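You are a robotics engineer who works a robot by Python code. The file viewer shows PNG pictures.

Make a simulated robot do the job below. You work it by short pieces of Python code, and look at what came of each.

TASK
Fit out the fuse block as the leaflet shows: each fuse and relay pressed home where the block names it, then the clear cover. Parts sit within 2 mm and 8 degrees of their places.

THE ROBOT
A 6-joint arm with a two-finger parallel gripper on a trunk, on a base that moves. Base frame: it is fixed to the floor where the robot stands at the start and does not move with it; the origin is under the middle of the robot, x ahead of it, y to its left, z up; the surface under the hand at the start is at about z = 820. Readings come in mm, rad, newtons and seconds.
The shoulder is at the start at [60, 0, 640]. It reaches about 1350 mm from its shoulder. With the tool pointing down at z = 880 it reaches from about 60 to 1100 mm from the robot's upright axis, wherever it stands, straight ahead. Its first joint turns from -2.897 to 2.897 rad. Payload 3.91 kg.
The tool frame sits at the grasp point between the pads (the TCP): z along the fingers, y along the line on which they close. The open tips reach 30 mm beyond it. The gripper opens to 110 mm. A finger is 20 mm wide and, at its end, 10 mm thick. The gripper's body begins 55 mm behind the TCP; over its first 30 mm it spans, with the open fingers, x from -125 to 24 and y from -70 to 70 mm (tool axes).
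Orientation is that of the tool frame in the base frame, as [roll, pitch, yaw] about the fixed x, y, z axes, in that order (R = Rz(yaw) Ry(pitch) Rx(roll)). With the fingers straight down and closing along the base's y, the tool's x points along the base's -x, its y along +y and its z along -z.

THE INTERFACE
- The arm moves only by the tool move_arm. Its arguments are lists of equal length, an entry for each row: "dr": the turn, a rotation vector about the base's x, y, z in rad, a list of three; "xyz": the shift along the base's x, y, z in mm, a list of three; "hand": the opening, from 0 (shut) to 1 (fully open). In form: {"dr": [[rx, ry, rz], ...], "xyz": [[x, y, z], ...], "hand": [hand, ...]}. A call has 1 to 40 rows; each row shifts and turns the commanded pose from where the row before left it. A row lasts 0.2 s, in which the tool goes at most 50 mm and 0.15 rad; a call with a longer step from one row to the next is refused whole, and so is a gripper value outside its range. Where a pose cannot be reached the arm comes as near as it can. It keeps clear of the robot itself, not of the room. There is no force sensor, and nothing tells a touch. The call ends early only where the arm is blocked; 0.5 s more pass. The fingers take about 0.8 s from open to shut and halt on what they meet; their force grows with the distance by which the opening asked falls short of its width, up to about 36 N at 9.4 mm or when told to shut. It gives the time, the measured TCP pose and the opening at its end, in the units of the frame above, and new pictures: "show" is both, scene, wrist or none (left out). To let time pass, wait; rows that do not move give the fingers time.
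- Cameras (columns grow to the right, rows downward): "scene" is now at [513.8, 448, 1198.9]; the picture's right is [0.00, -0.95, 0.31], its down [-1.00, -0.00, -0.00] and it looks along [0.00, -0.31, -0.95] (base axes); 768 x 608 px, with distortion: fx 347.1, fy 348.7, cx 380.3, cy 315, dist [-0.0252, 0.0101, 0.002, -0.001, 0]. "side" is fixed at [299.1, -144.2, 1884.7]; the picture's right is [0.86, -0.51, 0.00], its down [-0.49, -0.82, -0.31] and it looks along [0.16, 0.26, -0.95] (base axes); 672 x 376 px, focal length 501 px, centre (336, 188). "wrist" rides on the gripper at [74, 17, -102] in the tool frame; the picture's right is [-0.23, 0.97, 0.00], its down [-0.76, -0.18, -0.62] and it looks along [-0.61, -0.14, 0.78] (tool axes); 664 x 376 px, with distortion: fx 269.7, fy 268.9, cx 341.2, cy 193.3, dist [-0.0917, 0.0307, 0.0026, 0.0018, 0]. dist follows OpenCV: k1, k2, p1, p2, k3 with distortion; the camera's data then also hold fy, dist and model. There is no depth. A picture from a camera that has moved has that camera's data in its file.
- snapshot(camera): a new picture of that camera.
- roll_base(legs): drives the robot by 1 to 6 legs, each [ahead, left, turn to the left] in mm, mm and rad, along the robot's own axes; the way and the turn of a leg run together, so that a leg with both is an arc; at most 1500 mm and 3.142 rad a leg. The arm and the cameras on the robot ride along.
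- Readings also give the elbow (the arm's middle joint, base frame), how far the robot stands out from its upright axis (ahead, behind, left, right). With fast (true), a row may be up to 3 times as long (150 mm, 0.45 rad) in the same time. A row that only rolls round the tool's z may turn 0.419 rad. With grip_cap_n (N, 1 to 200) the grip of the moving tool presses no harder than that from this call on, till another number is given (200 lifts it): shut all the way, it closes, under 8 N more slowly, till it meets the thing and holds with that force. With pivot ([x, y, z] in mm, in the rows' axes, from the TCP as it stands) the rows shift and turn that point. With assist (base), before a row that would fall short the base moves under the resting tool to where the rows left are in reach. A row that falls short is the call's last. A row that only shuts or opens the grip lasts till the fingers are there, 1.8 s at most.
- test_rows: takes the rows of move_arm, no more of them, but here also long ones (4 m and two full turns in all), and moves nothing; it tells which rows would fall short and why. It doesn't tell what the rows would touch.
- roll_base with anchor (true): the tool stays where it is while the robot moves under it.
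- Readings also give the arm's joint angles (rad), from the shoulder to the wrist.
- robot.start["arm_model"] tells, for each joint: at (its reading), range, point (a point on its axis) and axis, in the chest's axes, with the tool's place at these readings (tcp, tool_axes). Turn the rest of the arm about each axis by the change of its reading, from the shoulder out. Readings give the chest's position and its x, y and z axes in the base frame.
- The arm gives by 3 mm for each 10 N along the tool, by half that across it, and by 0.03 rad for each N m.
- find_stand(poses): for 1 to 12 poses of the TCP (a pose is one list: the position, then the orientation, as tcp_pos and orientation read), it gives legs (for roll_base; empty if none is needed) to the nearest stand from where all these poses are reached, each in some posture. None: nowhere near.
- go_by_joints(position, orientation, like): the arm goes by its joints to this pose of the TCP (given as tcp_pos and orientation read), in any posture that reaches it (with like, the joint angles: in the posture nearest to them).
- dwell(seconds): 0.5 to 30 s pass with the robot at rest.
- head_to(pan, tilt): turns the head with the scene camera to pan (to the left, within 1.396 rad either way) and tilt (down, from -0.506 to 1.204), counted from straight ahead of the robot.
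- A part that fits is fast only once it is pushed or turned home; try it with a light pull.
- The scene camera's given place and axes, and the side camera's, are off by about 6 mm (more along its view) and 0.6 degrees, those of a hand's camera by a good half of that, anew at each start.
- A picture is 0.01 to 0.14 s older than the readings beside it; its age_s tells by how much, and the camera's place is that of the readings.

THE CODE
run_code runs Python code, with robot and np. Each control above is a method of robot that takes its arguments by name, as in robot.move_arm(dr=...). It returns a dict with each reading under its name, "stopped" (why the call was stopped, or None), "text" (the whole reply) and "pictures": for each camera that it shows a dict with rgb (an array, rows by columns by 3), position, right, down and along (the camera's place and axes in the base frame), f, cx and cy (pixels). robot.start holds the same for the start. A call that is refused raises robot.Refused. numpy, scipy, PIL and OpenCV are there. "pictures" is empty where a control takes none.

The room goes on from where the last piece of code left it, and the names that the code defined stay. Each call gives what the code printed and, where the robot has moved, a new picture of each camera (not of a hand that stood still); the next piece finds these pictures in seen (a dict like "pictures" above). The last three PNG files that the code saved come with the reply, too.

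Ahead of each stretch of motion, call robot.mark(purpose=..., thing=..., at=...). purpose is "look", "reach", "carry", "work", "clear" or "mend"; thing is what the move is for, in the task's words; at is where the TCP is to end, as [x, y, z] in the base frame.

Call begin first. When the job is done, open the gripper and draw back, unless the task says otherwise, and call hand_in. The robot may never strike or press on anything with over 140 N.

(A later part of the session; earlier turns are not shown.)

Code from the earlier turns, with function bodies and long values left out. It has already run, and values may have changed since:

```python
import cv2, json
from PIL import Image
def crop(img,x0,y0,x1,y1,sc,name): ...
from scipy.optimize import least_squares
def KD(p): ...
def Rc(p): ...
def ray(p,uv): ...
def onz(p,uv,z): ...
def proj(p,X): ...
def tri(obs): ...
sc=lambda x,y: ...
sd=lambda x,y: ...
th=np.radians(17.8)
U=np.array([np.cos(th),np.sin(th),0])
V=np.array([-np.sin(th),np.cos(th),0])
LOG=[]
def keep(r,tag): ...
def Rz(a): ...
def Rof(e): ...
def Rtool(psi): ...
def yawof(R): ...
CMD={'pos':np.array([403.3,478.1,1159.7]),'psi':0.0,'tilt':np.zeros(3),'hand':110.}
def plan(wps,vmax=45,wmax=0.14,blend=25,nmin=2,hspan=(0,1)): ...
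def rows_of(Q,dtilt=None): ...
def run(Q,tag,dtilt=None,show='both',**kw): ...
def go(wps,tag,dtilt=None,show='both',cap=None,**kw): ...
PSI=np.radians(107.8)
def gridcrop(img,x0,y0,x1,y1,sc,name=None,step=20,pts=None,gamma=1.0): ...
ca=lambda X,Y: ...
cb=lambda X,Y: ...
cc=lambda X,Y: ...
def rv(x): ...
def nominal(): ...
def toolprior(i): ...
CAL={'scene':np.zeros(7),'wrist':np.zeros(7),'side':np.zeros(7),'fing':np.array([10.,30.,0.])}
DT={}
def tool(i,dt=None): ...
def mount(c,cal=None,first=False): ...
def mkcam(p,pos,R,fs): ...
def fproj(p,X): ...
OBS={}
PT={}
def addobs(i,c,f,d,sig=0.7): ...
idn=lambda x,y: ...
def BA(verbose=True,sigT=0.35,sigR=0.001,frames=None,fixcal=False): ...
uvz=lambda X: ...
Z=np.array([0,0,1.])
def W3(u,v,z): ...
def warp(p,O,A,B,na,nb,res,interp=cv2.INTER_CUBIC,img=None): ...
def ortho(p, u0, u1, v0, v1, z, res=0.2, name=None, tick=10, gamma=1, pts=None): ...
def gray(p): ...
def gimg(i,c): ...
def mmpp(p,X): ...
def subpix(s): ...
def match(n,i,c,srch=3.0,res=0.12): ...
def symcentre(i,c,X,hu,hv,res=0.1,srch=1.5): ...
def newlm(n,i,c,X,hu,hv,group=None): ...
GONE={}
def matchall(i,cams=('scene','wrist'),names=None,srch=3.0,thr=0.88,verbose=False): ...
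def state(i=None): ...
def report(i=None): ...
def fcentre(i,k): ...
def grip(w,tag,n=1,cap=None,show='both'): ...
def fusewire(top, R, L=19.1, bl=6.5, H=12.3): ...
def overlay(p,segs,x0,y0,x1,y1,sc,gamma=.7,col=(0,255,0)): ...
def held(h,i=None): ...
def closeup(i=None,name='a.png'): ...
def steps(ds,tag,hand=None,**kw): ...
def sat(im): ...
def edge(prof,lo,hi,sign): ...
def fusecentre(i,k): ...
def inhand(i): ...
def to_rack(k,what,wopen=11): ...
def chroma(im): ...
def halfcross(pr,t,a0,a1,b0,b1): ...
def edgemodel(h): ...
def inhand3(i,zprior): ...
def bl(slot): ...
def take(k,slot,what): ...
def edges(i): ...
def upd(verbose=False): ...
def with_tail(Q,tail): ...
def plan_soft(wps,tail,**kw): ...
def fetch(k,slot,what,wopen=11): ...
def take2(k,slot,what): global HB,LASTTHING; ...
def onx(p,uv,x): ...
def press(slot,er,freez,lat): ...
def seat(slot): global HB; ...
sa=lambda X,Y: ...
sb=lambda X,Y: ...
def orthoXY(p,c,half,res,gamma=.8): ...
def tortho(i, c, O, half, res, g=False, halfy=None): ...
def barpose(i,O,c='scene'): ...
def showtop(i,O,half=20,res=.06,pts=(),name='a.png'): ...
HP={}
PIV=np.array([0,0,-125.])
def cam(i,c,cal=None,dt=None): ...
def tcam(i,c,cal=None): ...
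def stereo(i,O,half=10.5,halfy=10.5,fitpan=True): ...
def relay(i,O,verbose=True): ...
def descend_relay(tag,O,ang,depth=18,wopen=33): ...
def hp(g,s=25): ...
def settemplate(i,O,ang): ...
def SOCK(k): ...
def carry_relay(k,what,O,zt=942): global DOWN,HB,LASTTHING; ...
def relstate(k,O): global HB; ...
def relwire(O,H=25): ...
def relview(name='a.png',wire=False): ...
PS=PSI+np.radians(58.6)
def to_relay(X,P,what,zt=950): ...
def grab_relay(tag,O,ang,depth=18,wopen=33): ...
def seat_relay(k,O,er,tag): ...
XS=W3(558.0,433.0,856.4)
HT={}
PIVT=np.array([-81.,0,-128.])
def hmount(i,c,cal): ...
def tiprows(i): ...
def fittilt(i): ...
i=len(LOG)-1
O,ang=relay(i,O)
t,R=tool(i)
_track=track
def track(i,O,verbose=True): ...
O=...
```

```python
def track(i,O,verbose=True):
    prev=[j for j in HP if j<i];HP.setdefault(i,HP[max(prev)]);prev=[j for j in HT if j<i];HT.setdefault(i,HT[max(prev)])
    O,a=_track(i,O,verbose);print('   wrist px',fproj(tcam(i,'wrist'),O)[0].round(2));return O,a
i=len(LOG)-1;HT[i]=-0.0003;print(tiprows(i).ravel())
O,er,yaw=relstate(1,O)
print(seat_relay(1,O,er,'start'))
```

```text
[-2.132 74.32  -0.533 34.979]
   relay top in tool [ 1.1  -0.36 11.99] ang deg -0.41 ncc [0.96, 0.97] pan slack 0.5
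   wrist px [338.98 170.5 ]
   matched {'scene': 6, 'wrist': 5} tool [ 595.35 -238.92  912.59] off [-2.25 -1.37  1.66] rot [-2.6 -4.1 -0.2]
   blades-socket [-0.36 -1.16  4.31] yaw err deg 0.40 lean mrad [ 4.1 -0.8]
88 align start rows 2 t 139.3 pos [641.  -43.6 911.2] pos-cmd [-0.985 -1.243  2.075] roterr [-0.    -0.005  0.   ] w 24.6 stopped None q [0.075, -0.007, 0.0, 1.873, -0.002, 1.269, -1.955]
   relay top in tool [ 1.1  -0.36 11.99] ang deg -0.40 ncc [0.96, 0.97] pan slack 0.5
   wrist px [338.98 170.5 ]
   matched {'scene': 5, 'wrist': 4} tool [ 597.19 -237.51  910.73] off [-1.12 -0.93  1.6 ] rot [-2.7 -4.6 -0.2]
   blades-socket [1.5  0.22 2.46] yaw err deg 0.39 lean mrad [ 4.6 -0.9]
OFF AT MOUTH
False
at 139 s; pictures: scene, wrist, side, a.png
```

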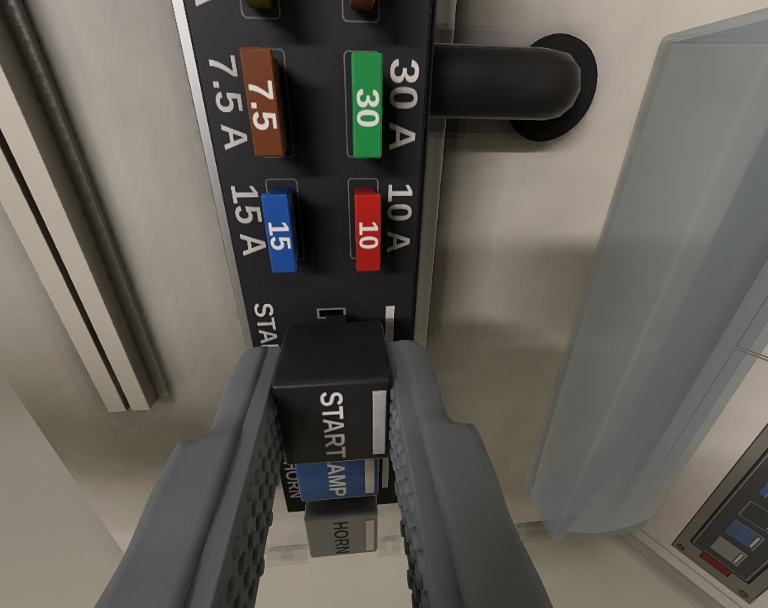

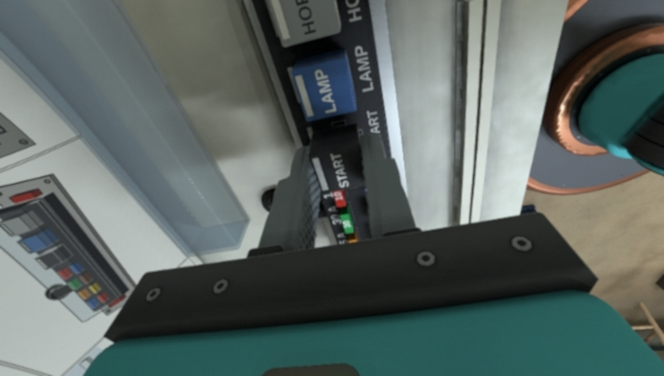

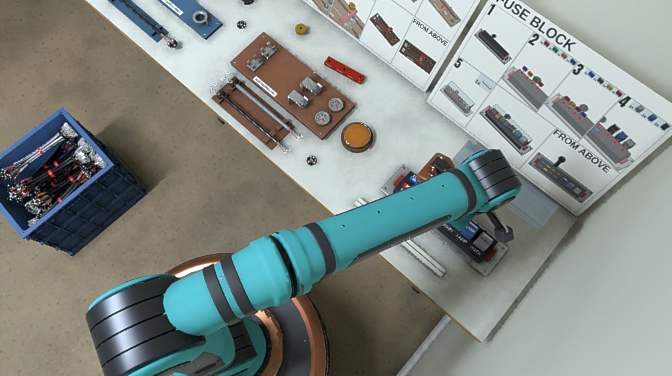

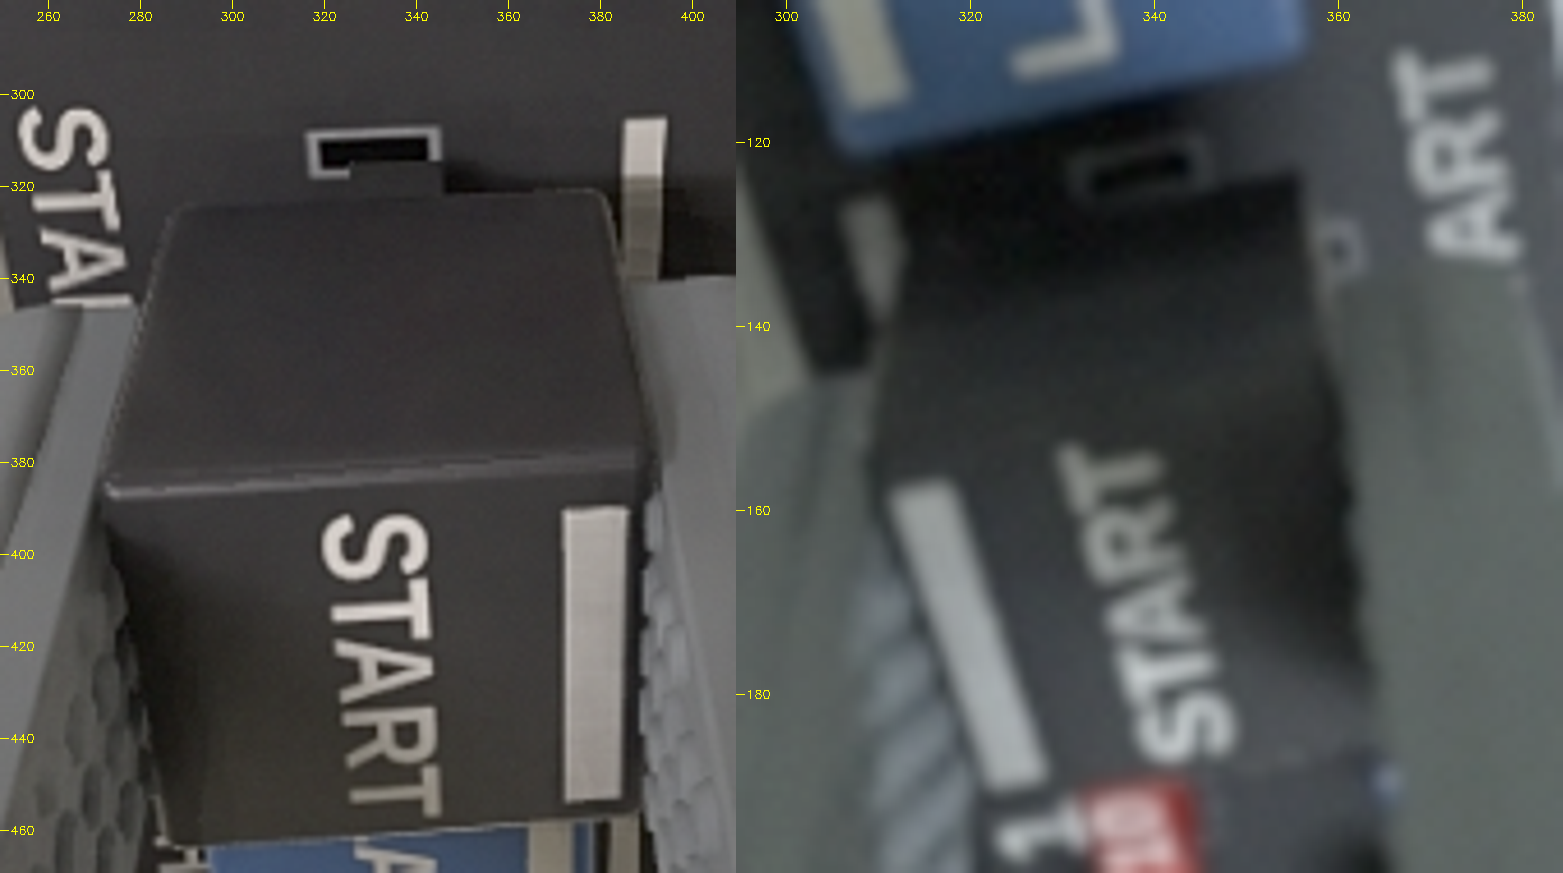

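```python
steps([(-0.55,-0.25,-0.3),(-0.25,-0.1,-0.3)],'align start b');O,er,yaw=relstate(1,O)
if -0.3<=er[0]<=0.95 and abs(er[1]+0.2)<=0.55:
    er2=er.copy();er2[0]=np.clip(er2[0],-0.2,0.8);er2[1]=np.clip(er2[1],-0.6,0.2)
    print(seat_relay(1,O,er2,'start'))
else: relview()
```

```text
89 align start b rows 2 t 139.8 pos [641.  -43.5 911.3] pos-cmd [-0.33  -0.565  2.775] roterr [-0.    -0.005  0.   ] w 24.6 stopped None q [0.075, -0.007, 0.0, 1.873, 0.0, 1.269, -1.955]
   relay top in tool [ 1.1  -0.36 12.01] ang deg -0.40 ncc [0.96, 0.97] pan slack 0.5
   wrist px [338.98 170.5 ]
   matched {'scene': 5, 'wrist': 4} tool [ 597.26 -237.36  910.73] off [-0.24 -0.43  2.2 ] rot [-2.7 -4.8 -0.1]
   blades-socket [1.59 0.37 2.46] yaw err deg 0.40 lean mrad [ 4.8 -0.9]
at 140 s; pictures: scene, wrist, side, a.png
```

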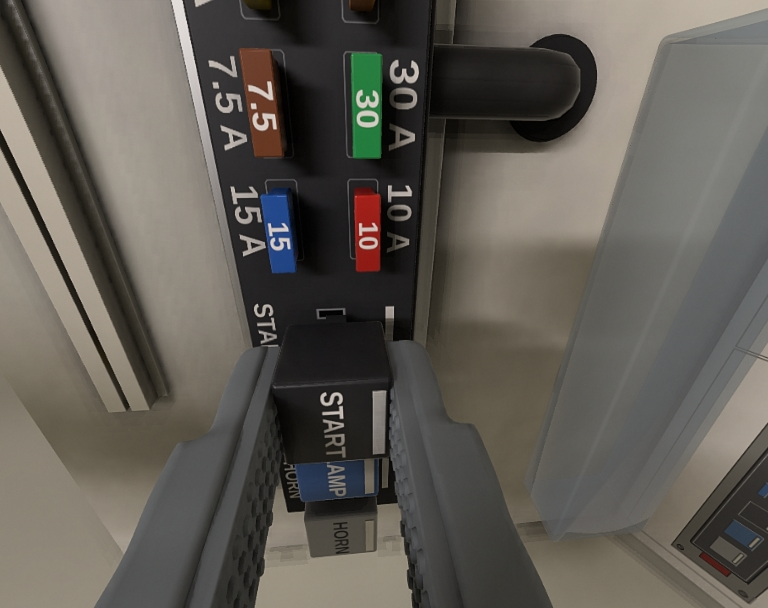

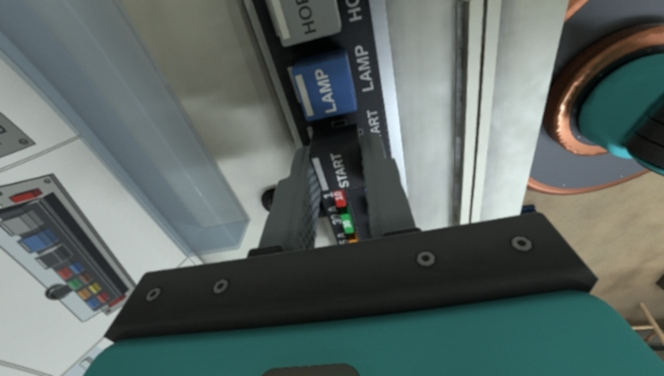

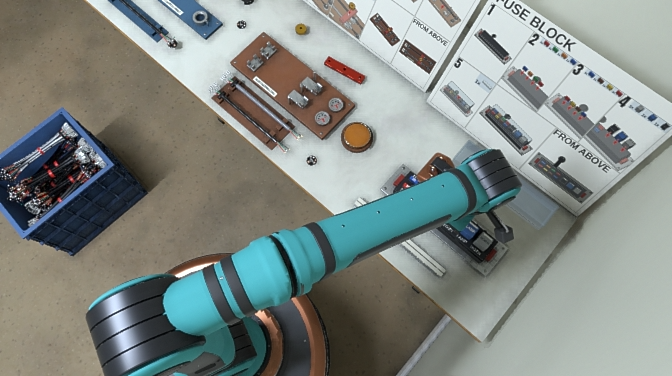

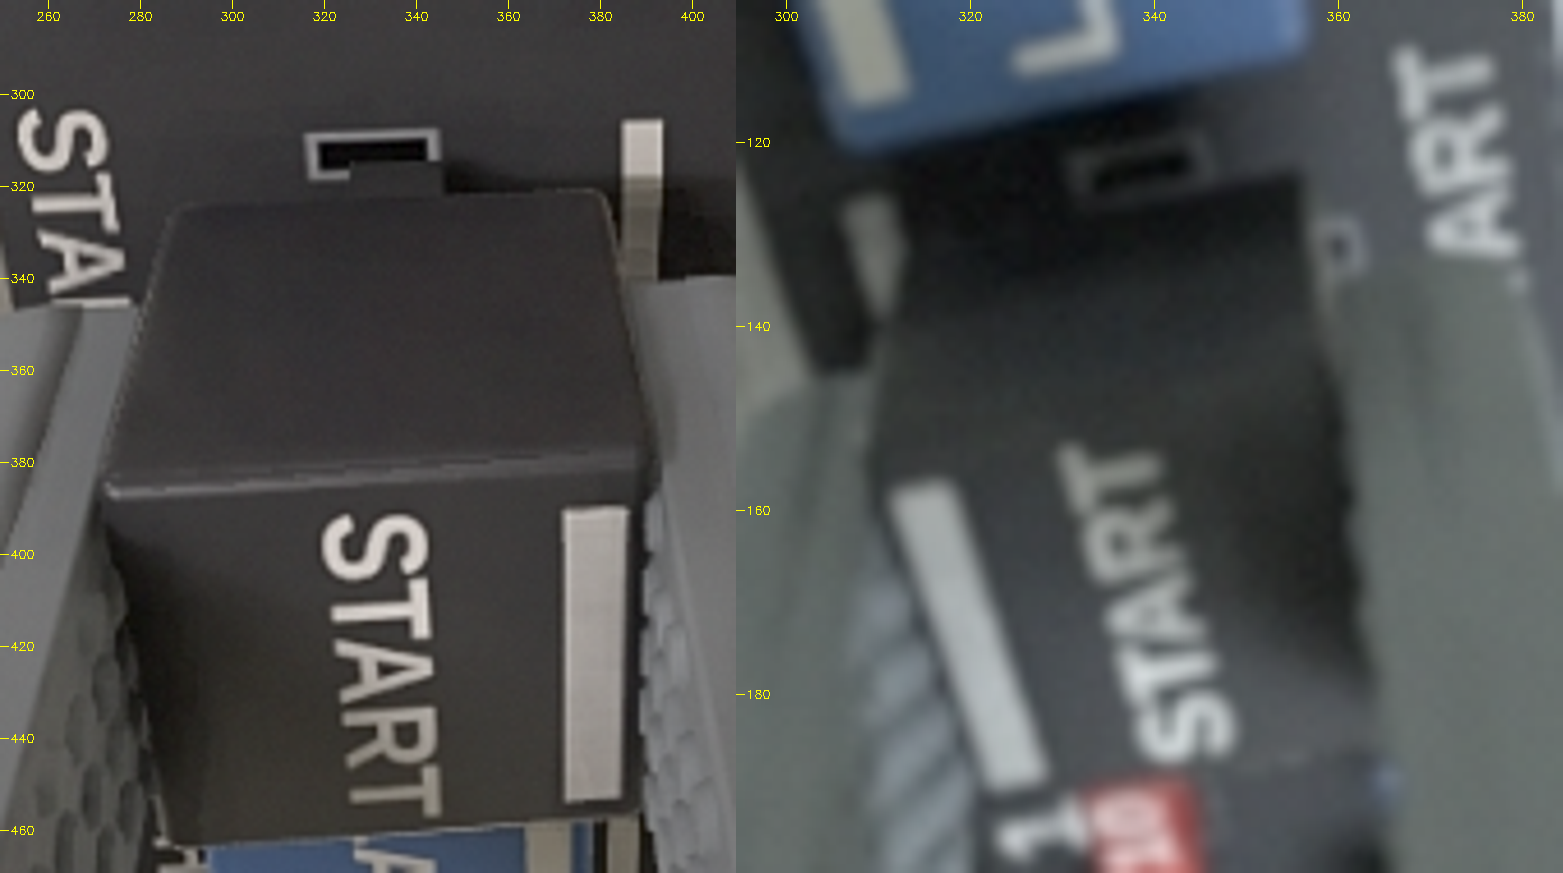

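```python
def fresh(tag='rest'):
    a=robot.snapshot(camera='scene');b=robot.snapshot(camera='wrist')
    e=dict(LOG[-1]);e.pop('prior',None);e['tag']=tag;e['pics']={'scene':a['pictures']['scene'],'wrist':b['pictures']['wrist']}
    if 'tcp_pos' in b: e['pos']=np.array(b['tcp_pos']);e['rpy']=np.array(b['orientation']);e['w']=b['width']
    LOG.append(e);print(len(LOG)-1,'fresh',b.get('time_s'),e['pos']);return e
fresh();O,er,yaw=relstate(1,O)
```

```text
90 fresh None [641.  -43.5 911.3]
   relay top in tool [ 1.1  -0.36 12.03] ang deg -0.40 ncc [0.97, 0.97] pan slack 0.4
   wrist px [338.98 170.5 ]
   matched {'scene': 5, 'wrist': 4} tool [ 597.25 -237.36  910.72] off [-0.26 -0.43  2.19] rot [-2.7 -4.9 -0.1]
   blades-socket [1.58 0.37 2.45] yaw err deg 0.40 lean mrad [ 4.9 -0.9]
at 140 s; pictures: none, as the robot has not moved
```

```python
steps([(-0.3,-0.1,-0.7),(0,0,-0.6)],'align start c');O,er,yaw=relstate(1,O)
if -0.45<=er[0]<=0.95 and abs(er[1]+0.2)<=0.6:
    er2=er.copy();er2[0]=np.clip(er2[0],-0.2,0.8);er2[1]=np.clip(er2[1],-0.6,0.2)
    print(seat_relay(1,O,er2,'start'))
else: relview()
```

```text
91 align start c rows 2 t 140.6 pos [639.9 -43.8 908.4] pos-cmd [-1.175 -0.678  1.175] roterr [-0.001 -0.005  0.   ] w 24.6 stopped None q [0.075, -0.009, 0.0, 1.878, -0.002, 1.265, -1.957]
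   relay top in tool [ 1.09 -0.36 12.05] ang deg -0.40 ncc [0.97, 0.97] pan slack 0.5
   wrist px [338.98 170.5 ]
   matched {'scene': 4, 'wrist': 5} tool [ 596.13 -237.19  909.04] off [-1.07 -0.16  1.82] rot [-3.2 -4.6  0.1]
   blades-socket [0.46 0.52 0.76] yaw err deg 0.41 lean mrad [ 4.6 -1.4]
at 141 s; pictures: scene, wrist, side, a.png
```

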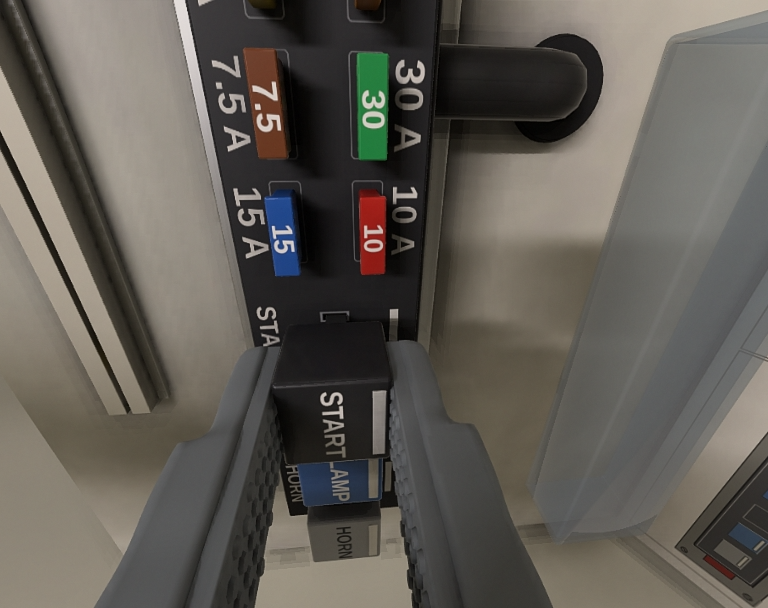

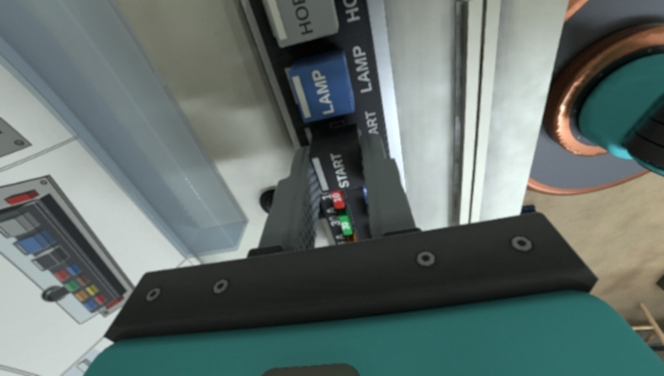

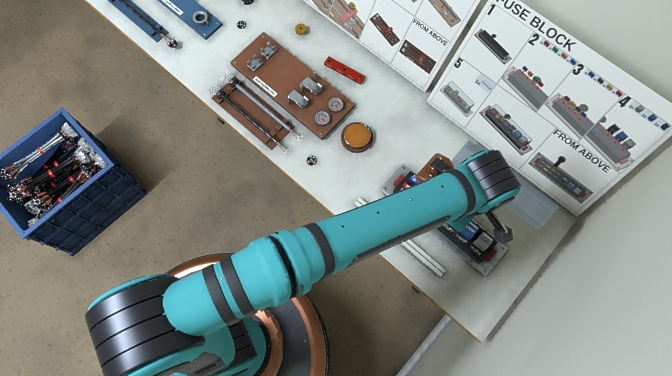

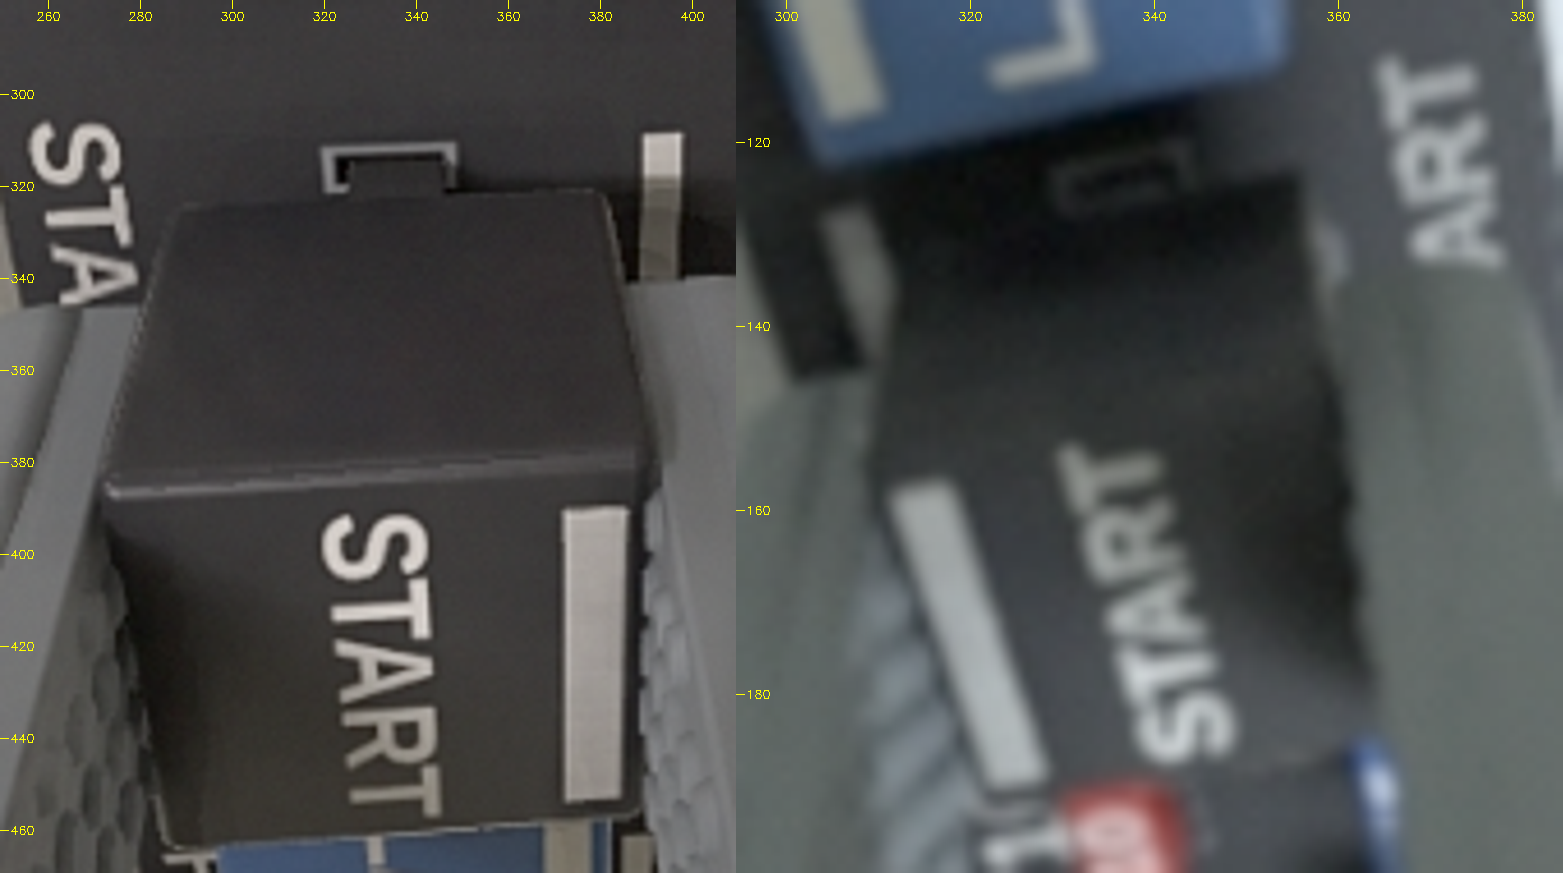

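```python
freez=state()[2][2];rest=er[2]+11.05+12.8
prof=np.array([0.4,1.4,2.6,3.6,3.7,3.7,3.7,3.3,2.]);ds=[(0,0,-x) for x in prof/prof.sum()*rest];ds[0]=(-0.1,-0.6,ds[0][2])
steps(ds,'press start');GONE['sock1']=GONE['sock1b']=87;O,er,yaw=relstate(1,O)
give=state()[2][2]-freez;h=held(O)[2]-SOCK(1)[2];print('give',give,'top above block',h)
if h<25.65: steps([(0,0,give*.55),(0,0,give*.45)],'unload start',show='none')
# the cover, from pictures already taken
gridcrop(LOG[0]['pics']['scene']['rgb'],520,85,690,180,8,'a.png',gamma=1)
gridcrop(LOG[91]['pics']['scene']['rgb'],500,0,768,560,2.2,'b.png',gamma=1);
```

```text
92 press start rows 9 t 142.5 pos [639.9 -44.7 897. ] pos-cmd [-1.263 -0.976 14.38 ] roterr [ 0.    -0.007  0.   ] w 24.6 stopped None q [0.077, -0.002, 0.0, 1.894, 0.0, 1.243, -1.958]
   relay top in tool [ 1.09 -0.37 12.03] ang deg -0.39 ncc [0.97, 0.97] pan slack 0.5
   wrist px [338.96 170.51]
   matched {'scene': 4, 'wrist': 4} tool [ 595.64 -237.75  897.04] off [-1.47 -0.12 14.42] rot [-2.3 -5.2 -0.2]
   blades-socket [  0.    -0.   -11.24] yaw err deg 0.38 lean mrad [ 5.2 -0.5]
give 12.606628726086456 top above block 25.154492404279495
93 unload start rows 2 t 143.2 pos [640.  -44.7 897. ] pos-cmd [-1.163 -0.976  1.773] roterr [-0.001 -0.003  0.   ] w 24.6 stopped None q [0.075, -0.003, 0.0, 1.894, -0.002, 1.246, -1.957]
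at 143 s; pictures: scene, wrist, side, a.png, b.png
```

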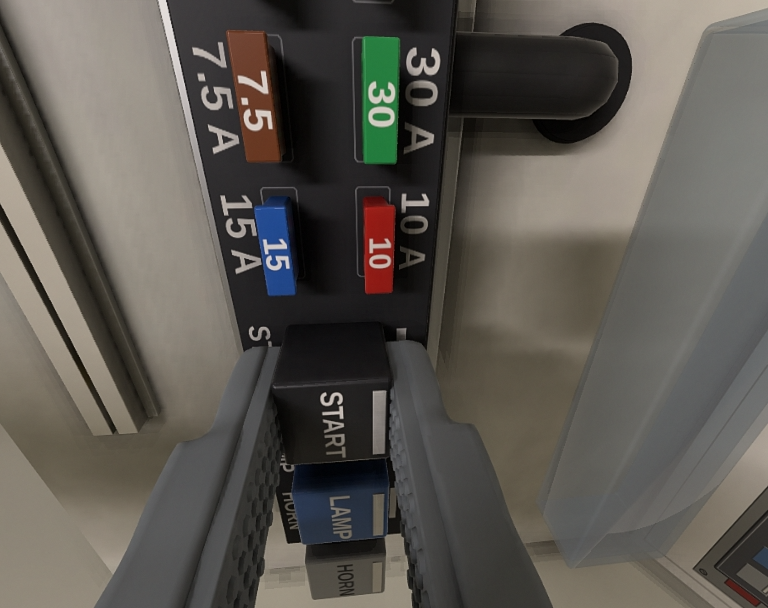

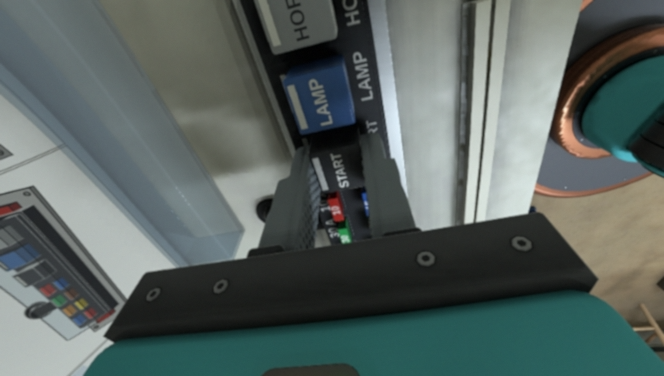

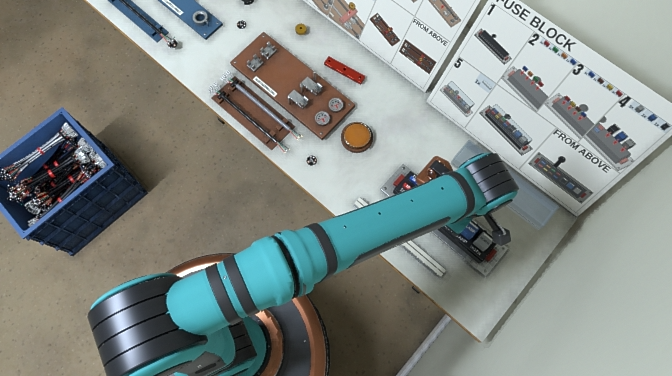

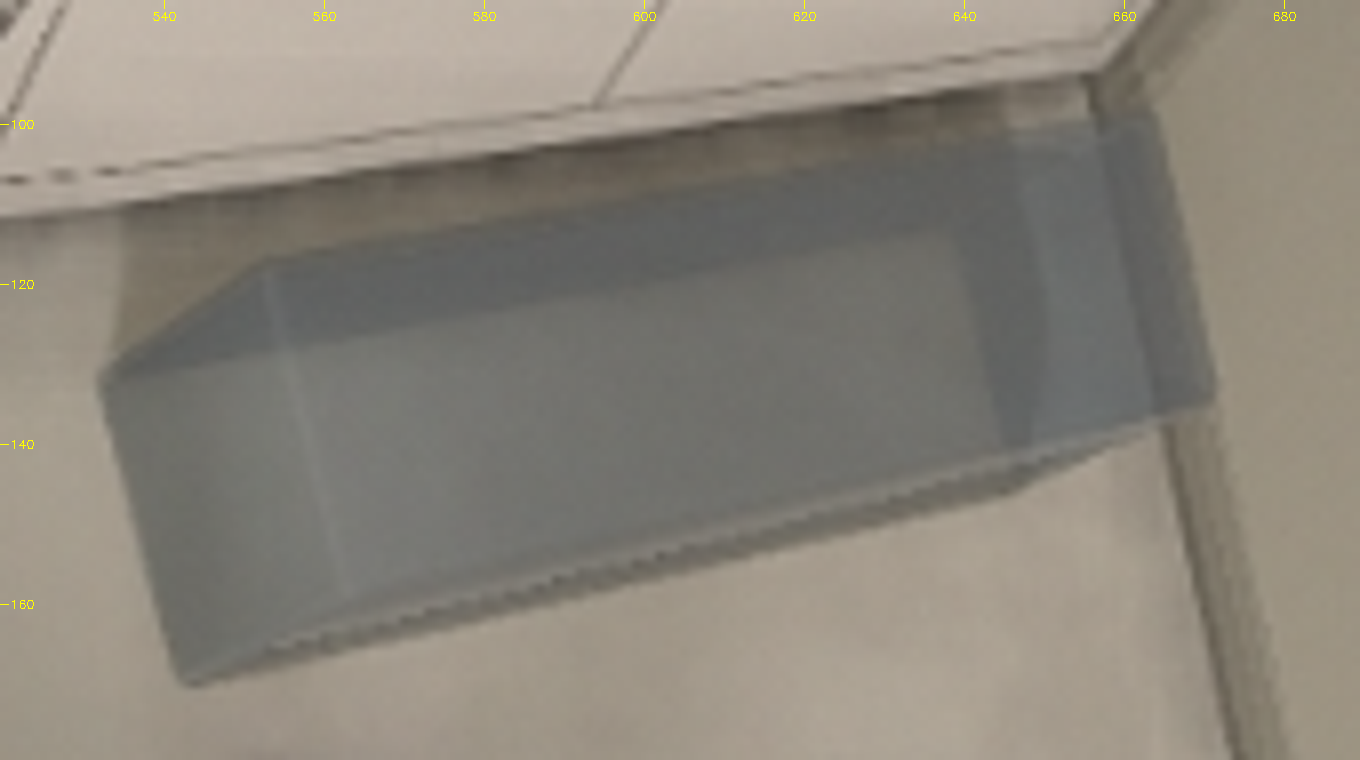

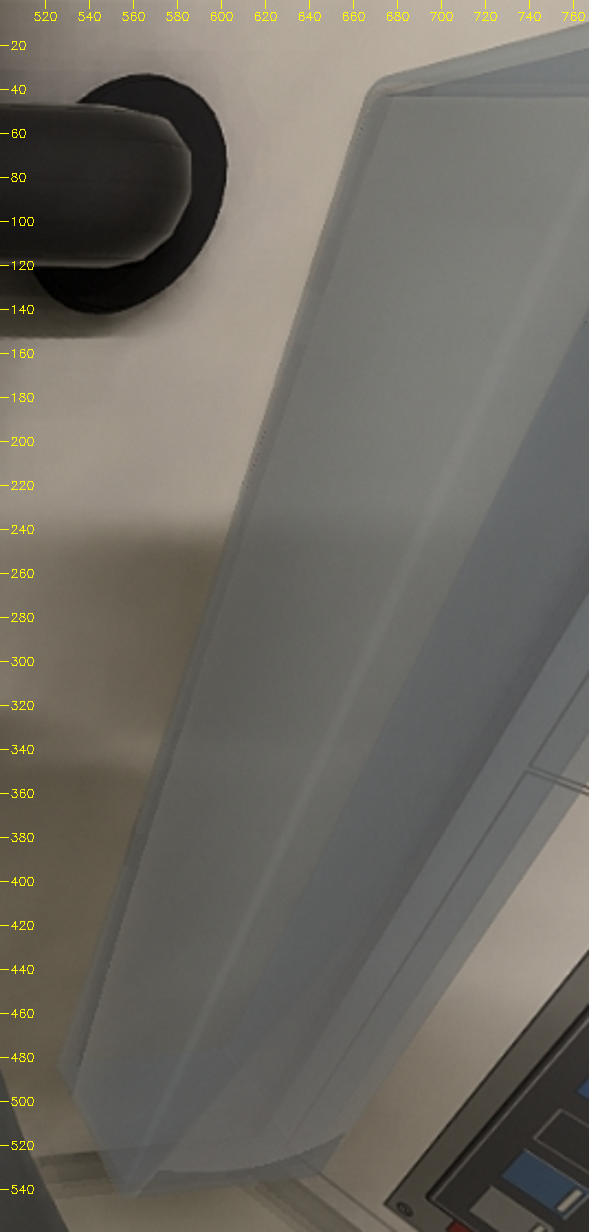

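```python
p0=cam(0,'scene');print(uvz(onz(p0,(542.5,170.3),820)),uvz(onz(p0,(531.7,131.5),820)),uvz(onz(p0,(646,146),820)),[uvz(onz(p0,q,860)) for q in((552.5,116.5),(664,98),(671.5,135))])
def blue(i,c):
    p=LOG[i]['pics'][c]
    if 'bl' not in p:
        f=cv2.GaussianBlur(p['rgb'].astype(np.float32),(0,0),0.7);p['bl']=np.log((f[...,2]+6)/(f[...,0]+6))
    return p['bl']
def boxedges(C,Rb,L,Wd,H):
    # C: centre of the rim; Rb columns: across, along, up.  returns edges with the normals of their two faces
    h=np.array([Wd/2,L/2,H/2]);ctr=C+Rb[:,2]*H/2;E=[]
    for ax in range(3):
        a,b=[k for k in range(3) if k!=ax]
        for sa_ in(-1,1):
            for sb_ in(-1,1):
                m=ctr+Rb[:,a]*h[a]*sa_+Rb[:,b]*h[b]*sb_
                E.append((m,Rb[:,ax]*h[ax],Rb[:,a]*sa_,Rb[:,b]*sb_,(ax,sa_,sb_)))
    return E
RAD=2.0
def edgepts(p,C,Rb,L,Wd,H,ts):
    out={}
    for m,d,n1,n2,key in boxedges(C,Rb,L,Wd,H):
        v=p['position']-m
        if (v@n1>0)!=(v@n2>0):
            rim=key[0]!=2 and key[2]==-1;r=0.3 if rim else RAD
            n=np.cross(d,v);n/=np.linalg.norm(n);n*=np.sign(n@(n1+n2))
            out[key]=m-r*(n1+n2)+r*n+np.outer(ts,d)
    return out
def findedges(i,c,p,pts,srch,minq=0.012):
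    B=blue(i,c);h,w=B.shape;obs=[]
    ctr=np.mean([x.mean(0) for x in pts.values()],0)
    for key,X in pts.items():
        ok=(X-p['position'])@p['along']/np.linalg.norm(X-p['position'],axis=1)>0.5
        uv=fproj(p,X);dirv=X[-1]-X[0];dirv/=np.linalg.norm(dirv);tv=fproj(p,X+dirv)-uv;tv/=np.linalg.norm(tv,axis=1)[:,None];nv=np.c_[-tv[:,1],tv[:,0]]
        inn=fproj(p,X+(ctr-X)*0.02)-uv;nv*=np.sign((inn*nv).sum(1))[:,None]
        for j in range(len(X)):
            if not ok[j] or not(srch+3<uv[j,0]<w-srch-3 and srch+3<uv[j,1]<h-srch-3): continue
            s=np.arange(-srch,srch+.01,.25);g=uv[j]+s[:,None,None]*nv[j]+np.arange(-2,2.1,1)[None,:,None]*tv[j]
            pr=cv2.remap(B,g[...,0].astype(np.float32),g[...,1].astype(np.float32),cv2.INTER_LINEAR).mean(1)
            d=pr[8:]-pr[:-8];k=np.argmax(d)
            if d[k]>minq*2 and 0<k<len(d)-1: obs.append((key,j,uv[j]+s[k+4]*nv[j],nv[j]))
    return obs
TS=np.linspace(-.85,.85,14)
def covmodel(x): return W3(x[0],x[1],x[6]),Rz(th+x[2]/1000),x[3],x[4],x[5]
def fitcover(x,frames,srchs=(8,5,3),fix=(),sig=(20,20,100,20,10,10,0.3)):
    x=np.array(x,float);x0=x.copy();cams={f:cam(*f) for f in frames}
    for srch in srchs:
        O_={f:findedges(*f,p,edgepts(p,*covmodel(x),TS),srch) for f,p in cams.items()}
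        def res(x):
            r=[]
            for f,p in cams.items():
                P_={k:fproj(p,v) for k,v in edgepts(p,*covmodel(x),TS).items()}
                r+=[(P_[k][j]-uv)@n if k in P_ else 0. for k,j,uv,n in O_[f]]
            return np.r_[np.array(r)/0.5,(x-x0)/np.array(sig)]
        s=least_squares(res,x,loss='cauchy');x=s.x
    r=res(x)[:-7]*.5;print('cover',x,'n',len(r),'med px',np.median(np.abs(r)).round(2),'sd',np.sqrt(np.diag(np.linalg.inv(s.jac.T@s.jac))).round(2));return x
def coverwire(C,Rb,L,Wd,H):
    segs=[]
    for m,d,*_ in boxedges(C,Rb,L,Wd,H):
        t=np.linspace(-1,1,9);segs+=[(m+a*d,m+b*d) for a,b in zip(t[:-1],t[1:])]
    return segs
def front(p,segs): return [s for s in segs if all((x-p['position'])@p['along']/np.linalg.norm(x-p['position'])>0.45 for x in s)]
FR=[(0,'scene'),(0,'side'),(2,'scene'),(2,'wrist'),(3,'scene'),(3,'wrist'),(7,'scene'),(7,'wrist'),(18,'scene'),(27,'scene'),(34,'scene'),(40,'scene'),(48,'scene'),(54,'scene'),(60,'scene'),(68,'scene'),(68,'wrist'),(79,'scene'),(87,'scene')]
XC=fitcover([737,-268,0,238,57,42,820],FR,srchs=(14,8,5,3))
segs=coverwire(*covmodel(XC))
a=overlay(cam(34,'scene'),front(cam(34,'scene'),segs),470,300,768,608,2.5,gamma=1);b=overlay(cam(2,'scene'),segs,610,160,768,410,3.08,gamma=1)
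h=min(a.shape[0],b.shape[0]);Image.fromarray(np.hstack([a[:h],b[:h]])).save('a.png')
```

```text
[ 710.13  -152.976  820.   ] [ 766.353 -151.221  820.   ] [ 713.544 -386.799  820.   ] [array([ 766.388, -148.44 ,  860.   ]), array([ 769.382, -383.737,  860.   ]), array([ 712.599, -382.757,  860.   ])]
cover [ 740.396 -269.698   16.696  237.137   57.114   37.956  820.401] n 1075 med px 0.29 sd [0.05 0.04 0.42 0.06 0.09 0.08 0.08]
at 143 s; pictures: a.png
```

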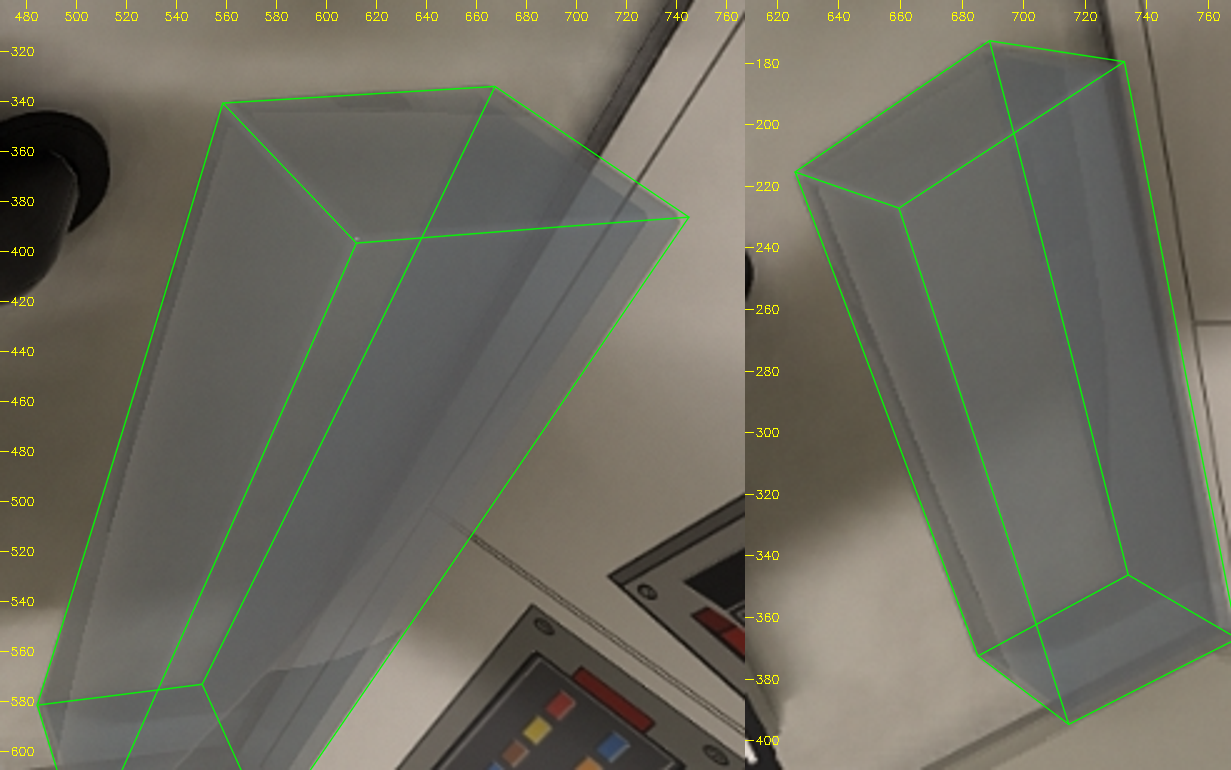

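```python
zb=PT['bar1'][2]-0.2
def prof_v(i,c,u0,u1,v0,v1,z):
    im,_=warp(cam(i,c),W3((u0+u1)/2,(v0+v1)/2,z),-V,-U,int((v1-v0)/.05)+1,int((u1-u0)/.05)+1,.05,img=gimg(i,c));return v1-np.arange(im.shape[1])*.05,im.mean(0)
def prof_u(i,c,u0,u1,v0,v1,z):
    im,_=warp(cam(i,c),W3((u0+u1)/2,(v0+v1)/2,z),-V,-U,int((v1-v0)/.05)+1,int((u1-u0)/.05)+1,.05,img=gimg(i,c));return u1-np.arange(im.shape[0])*.05,im.mean(1)
def strongest(t,p):
    d=np.abs(np.gradient(cv2.GaussianBlur(p.reshape(1,-1),(0,0),3).ravel()));j=np.argmax(d[5:-5])+5;return round(float(t[j]),2),round(float(d[j]),1)
print('right end',[strongest(*prof_v(i,'scene',580,610,-337,-330,zb)) for i in(2,15,16,52,38)])
print('left end (wrist sees silhouette)',[strongest(*prof_v(i,'wrist',612,620,-105,-98,zb)) for i in(3,4,23)],[strongest(*prof_v(i,'scene',574,620,-103,-99.5,zb)) for i in(3,27,29,34,54,60)])
print('far side',[strongest(*prof_u(i,'scene',619,626,a,b,zb)) for i,a,b in((3,-140,-110),(48,-140,-110),(54,-140,-110),(15,-330,-300),(52,-330,-300),(68,-290,-250))])
print('near side',[strongest(*prof_u(i,'scene',567,573,a,b,zb)) for i,a,b in((7,-170,-130),(18,-140,-110),(27,-140,-110),(7,-235,-215),(68,-290,-250),(79,-250,-215))])
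print('screws',uvz(PT['screwA']),uvz(PT['screwB']))
a=ortho(cam(27,'scene'),560,632,-130,-75,zb,0.1,gamma=.55,tick=5);b=ortho(cam(68,'wrist'),560,632,-360,-305,zb,0.1,gamma=.55,tick=5)
Image.fromarray(np.hstack([a,b])).save('a.png')
# side elevation of the near wall from the rack position
im,_=warp(cam(23,'scene'),W3(570.3,-135,845),-V,-Z,1100,500,0.08);im=np.ascontiguousarray((255*(im/255.)**.5).astype(np.uint8))
for z in range(828,866,2):
    y=int(250-(z-845)/.08);cv2.line(im,(0,y),(20,y),(255,255,0),1);cv2.putText(im,str(z),(22,y+4),0,.4,(255,255,0),1)
Image.fromarray(im).save('b.png')
```

```text
right end [(-333.7, 3.3), (-333.8, 4.4), (-333.95, 3.9), (-334.0, 4.8), (-330.25, 0.0)]
left end (wrist sees silhouette) [(-102.7, 1.9), (-102.9, 2.7), (-102.55, 3.9)] [(-101.0, 2.3), (-102.15, 1.5), (-102.15, 1.9), (-102.05, 1.9), (-101.75, 1.5), (-102.1, 1.1)]
far side [(621.95, 5.8), (622.0, 4.8), (622.0, 3.7), (622.2, 8.7), (622.25, 6.1), (623.1, 4.1)]
near side [(570.45, 12.4), (570.45, 11.7), (570.45, 11.1), (570.45, 6.0), (570.25, 9.5), (570.2, 10.3)]
screws [628.162 -80.733 827.919] [564.235 -80.76  827.899]
at 143 s; pictures: a.png, b.png
```

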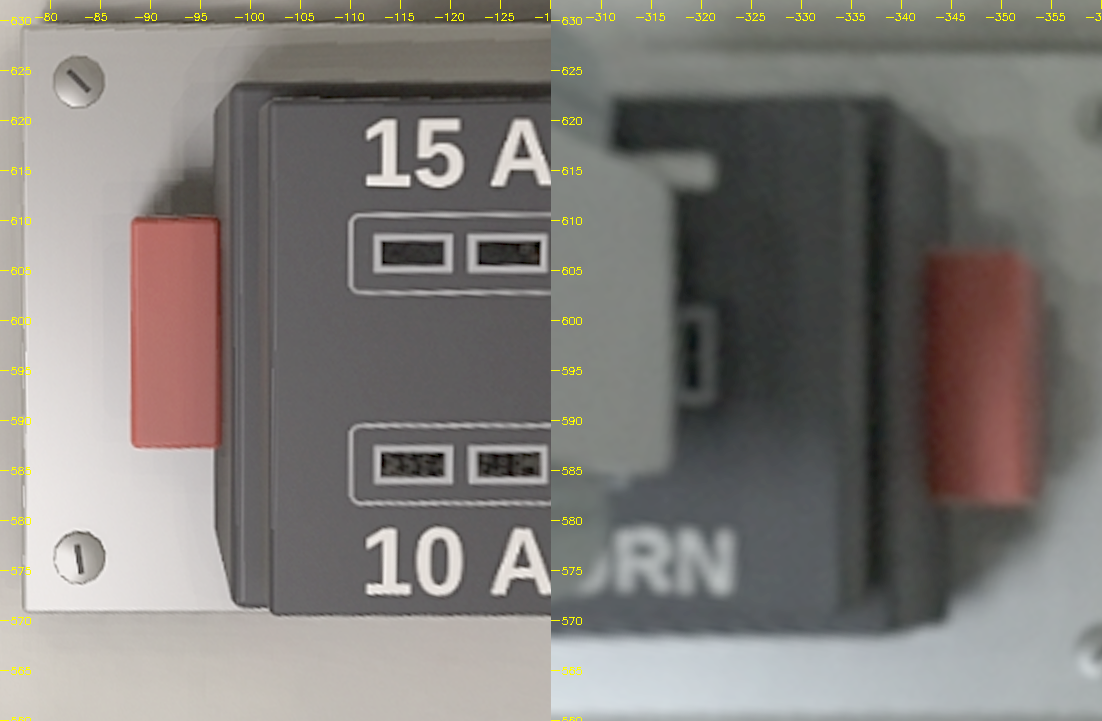

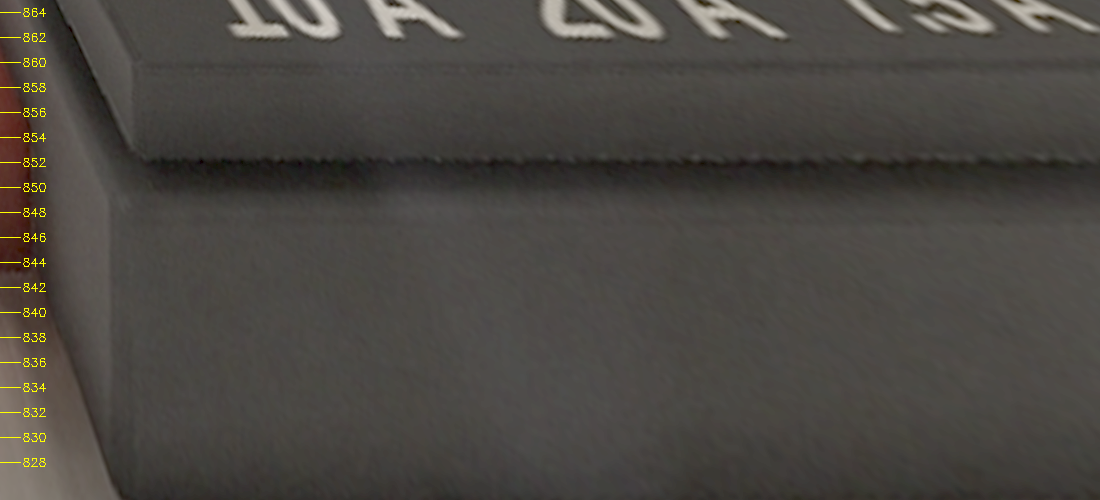

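```python
def locate(i,thr=.83,verbose=True):
    for D in(HP,HT):
        prev=[j for j in D if j<i];D.setdefault(i,D[max(prev)])
    for rep in range(2):
        cnt=matchall(i,thr=thr,srch=3 if rep==0 else 1.5)
        ob={c:[(PT[k[0]],v[0],v[1]) for k,v in OBS.items() if k[1]==i and k[2]==c and k[0] in PT] for c in('scene','wrist')}
        p0,t0=HP[i],HT[i]
        def f(x):
            HP[i]=x[6]/1000;HT[i]=x[7]/1000;d=np.r_[x[:3],x[3:6]/1000];r=[]
            for c,o in ob.items():
                if o: r.append(((fproj(cam(i,c,None,d),[a[0] for a in o])-np.array([a[1] for a in o]))/np.array([a[2] for a in o])[:,None]).ravel())
            return np.concatenate(r+[x[:3]/.4,x[3:6]/1.0,[(x[6]-p0*1000)/4,(x[7]-t0*1000)/1.5]])
        d=DT.get(i,np.zeros(6));s=least_squares(f,np.r_[d[:3],d[3:]*1000,p0*1000,t0*1000],loss='soft_l1');f(s.x);DT[i]=np.r_[s.x[:3],s.x[3:6]/1000]
    t,R,off,er=state(i)
    if verbose: print('   matched',cnt,'rms',np.sqrt(np.mean(s.fun[:-8]**2)).round(2),'tool',uvz(t).round(2),'off',uvz(off).round(2),'rot',(uvz(er)*1000).round(1),'head',s.x[6:].round(1))
robot.mark(purpose='clear',thing='START relay',at=[round(x) for x in CMD['pos']+Z*30])
grip(34,'open',show='none')
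PC=PSI+XC[2]/1000;ctr=W3(XC[0],XC[1],XC[6]+XC[5])
robot.mark(purpose='reach',thing='clear cover',at=[round(x) for x in ctr+Z*8])
c=CMD['pos'].copy();tg=ctr+Z*(30+8)-W3(-1.8,-0.8,1.6)
Q=plan_soft([(np.r_[c[:2],932],PSI,34),(np.r_[tg[:2],925],PC,70),(tg,PC,70)],[5,2],vmax=30,blend=10)
print(np.array([np.r_[uvz(q[:3]),q[4]] for q in Q]).round(0))
e=run(Q,'hover cover');locate(len(LOG)-1)
```

```text
94 open rows 1 t 143.8 pos [639.3 -43.8 897.8] pos-cmd [-1.863 -0.076  2.573] roterr [-0.001  0.    -0.001] w 34.1 stopped None q [0.075, -0.003, 0.0, 1.895, -0.002, 1.246, -1.957]
[[ 597. -238.  895.   34.]
 [ 597. -238.  902.   34.]
 [ 597. -238.  922.   34.]
 [ 614. -241.  931.   38.]
 [ 640. -247.  930.   45.]
 [ 666. -253.  929.   51.]
 [ 693. -258.  927.   58.]
 [ 719. -264.  926.   64.]
 [ 741. -269.  921.   70.]
 [ 742. -269.  902.   70.]
 [ 742. -269.  897.   70.]
 [ 742. -269.  895.   70.]]
95 hover cover rows 11 t 146.4 pos [786.7 -31.1 897.2] pos-cmd [-2.168 -1.96   2.443] roterr [ 0.005 -0.007 -0.003] w 70.0 stopped None q [0.044, 0.232, 0.0, 1.604, 0.005, 1.295, -1.943]
numpy/_core/fromnumeric.py:3860: RuntimeWarning: Mean of empty slice.
  return _methods._mean(a, axis=axis, dtype=dtype,
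numpy/_core/_methods.py:144: RuntimeWarning: invalid value encountered in scalar divide
  ret = ret.dtype.type(ret / rcount)
   matched {} rms nan tool [ 739.93 -269.88  897.13] off [-2.26 -0.98  2.38] rot [ 2.3 -7.1 -1.5] head [ 0.5 -0.3]
at 146 s; pictures: scene, wrist, side
```

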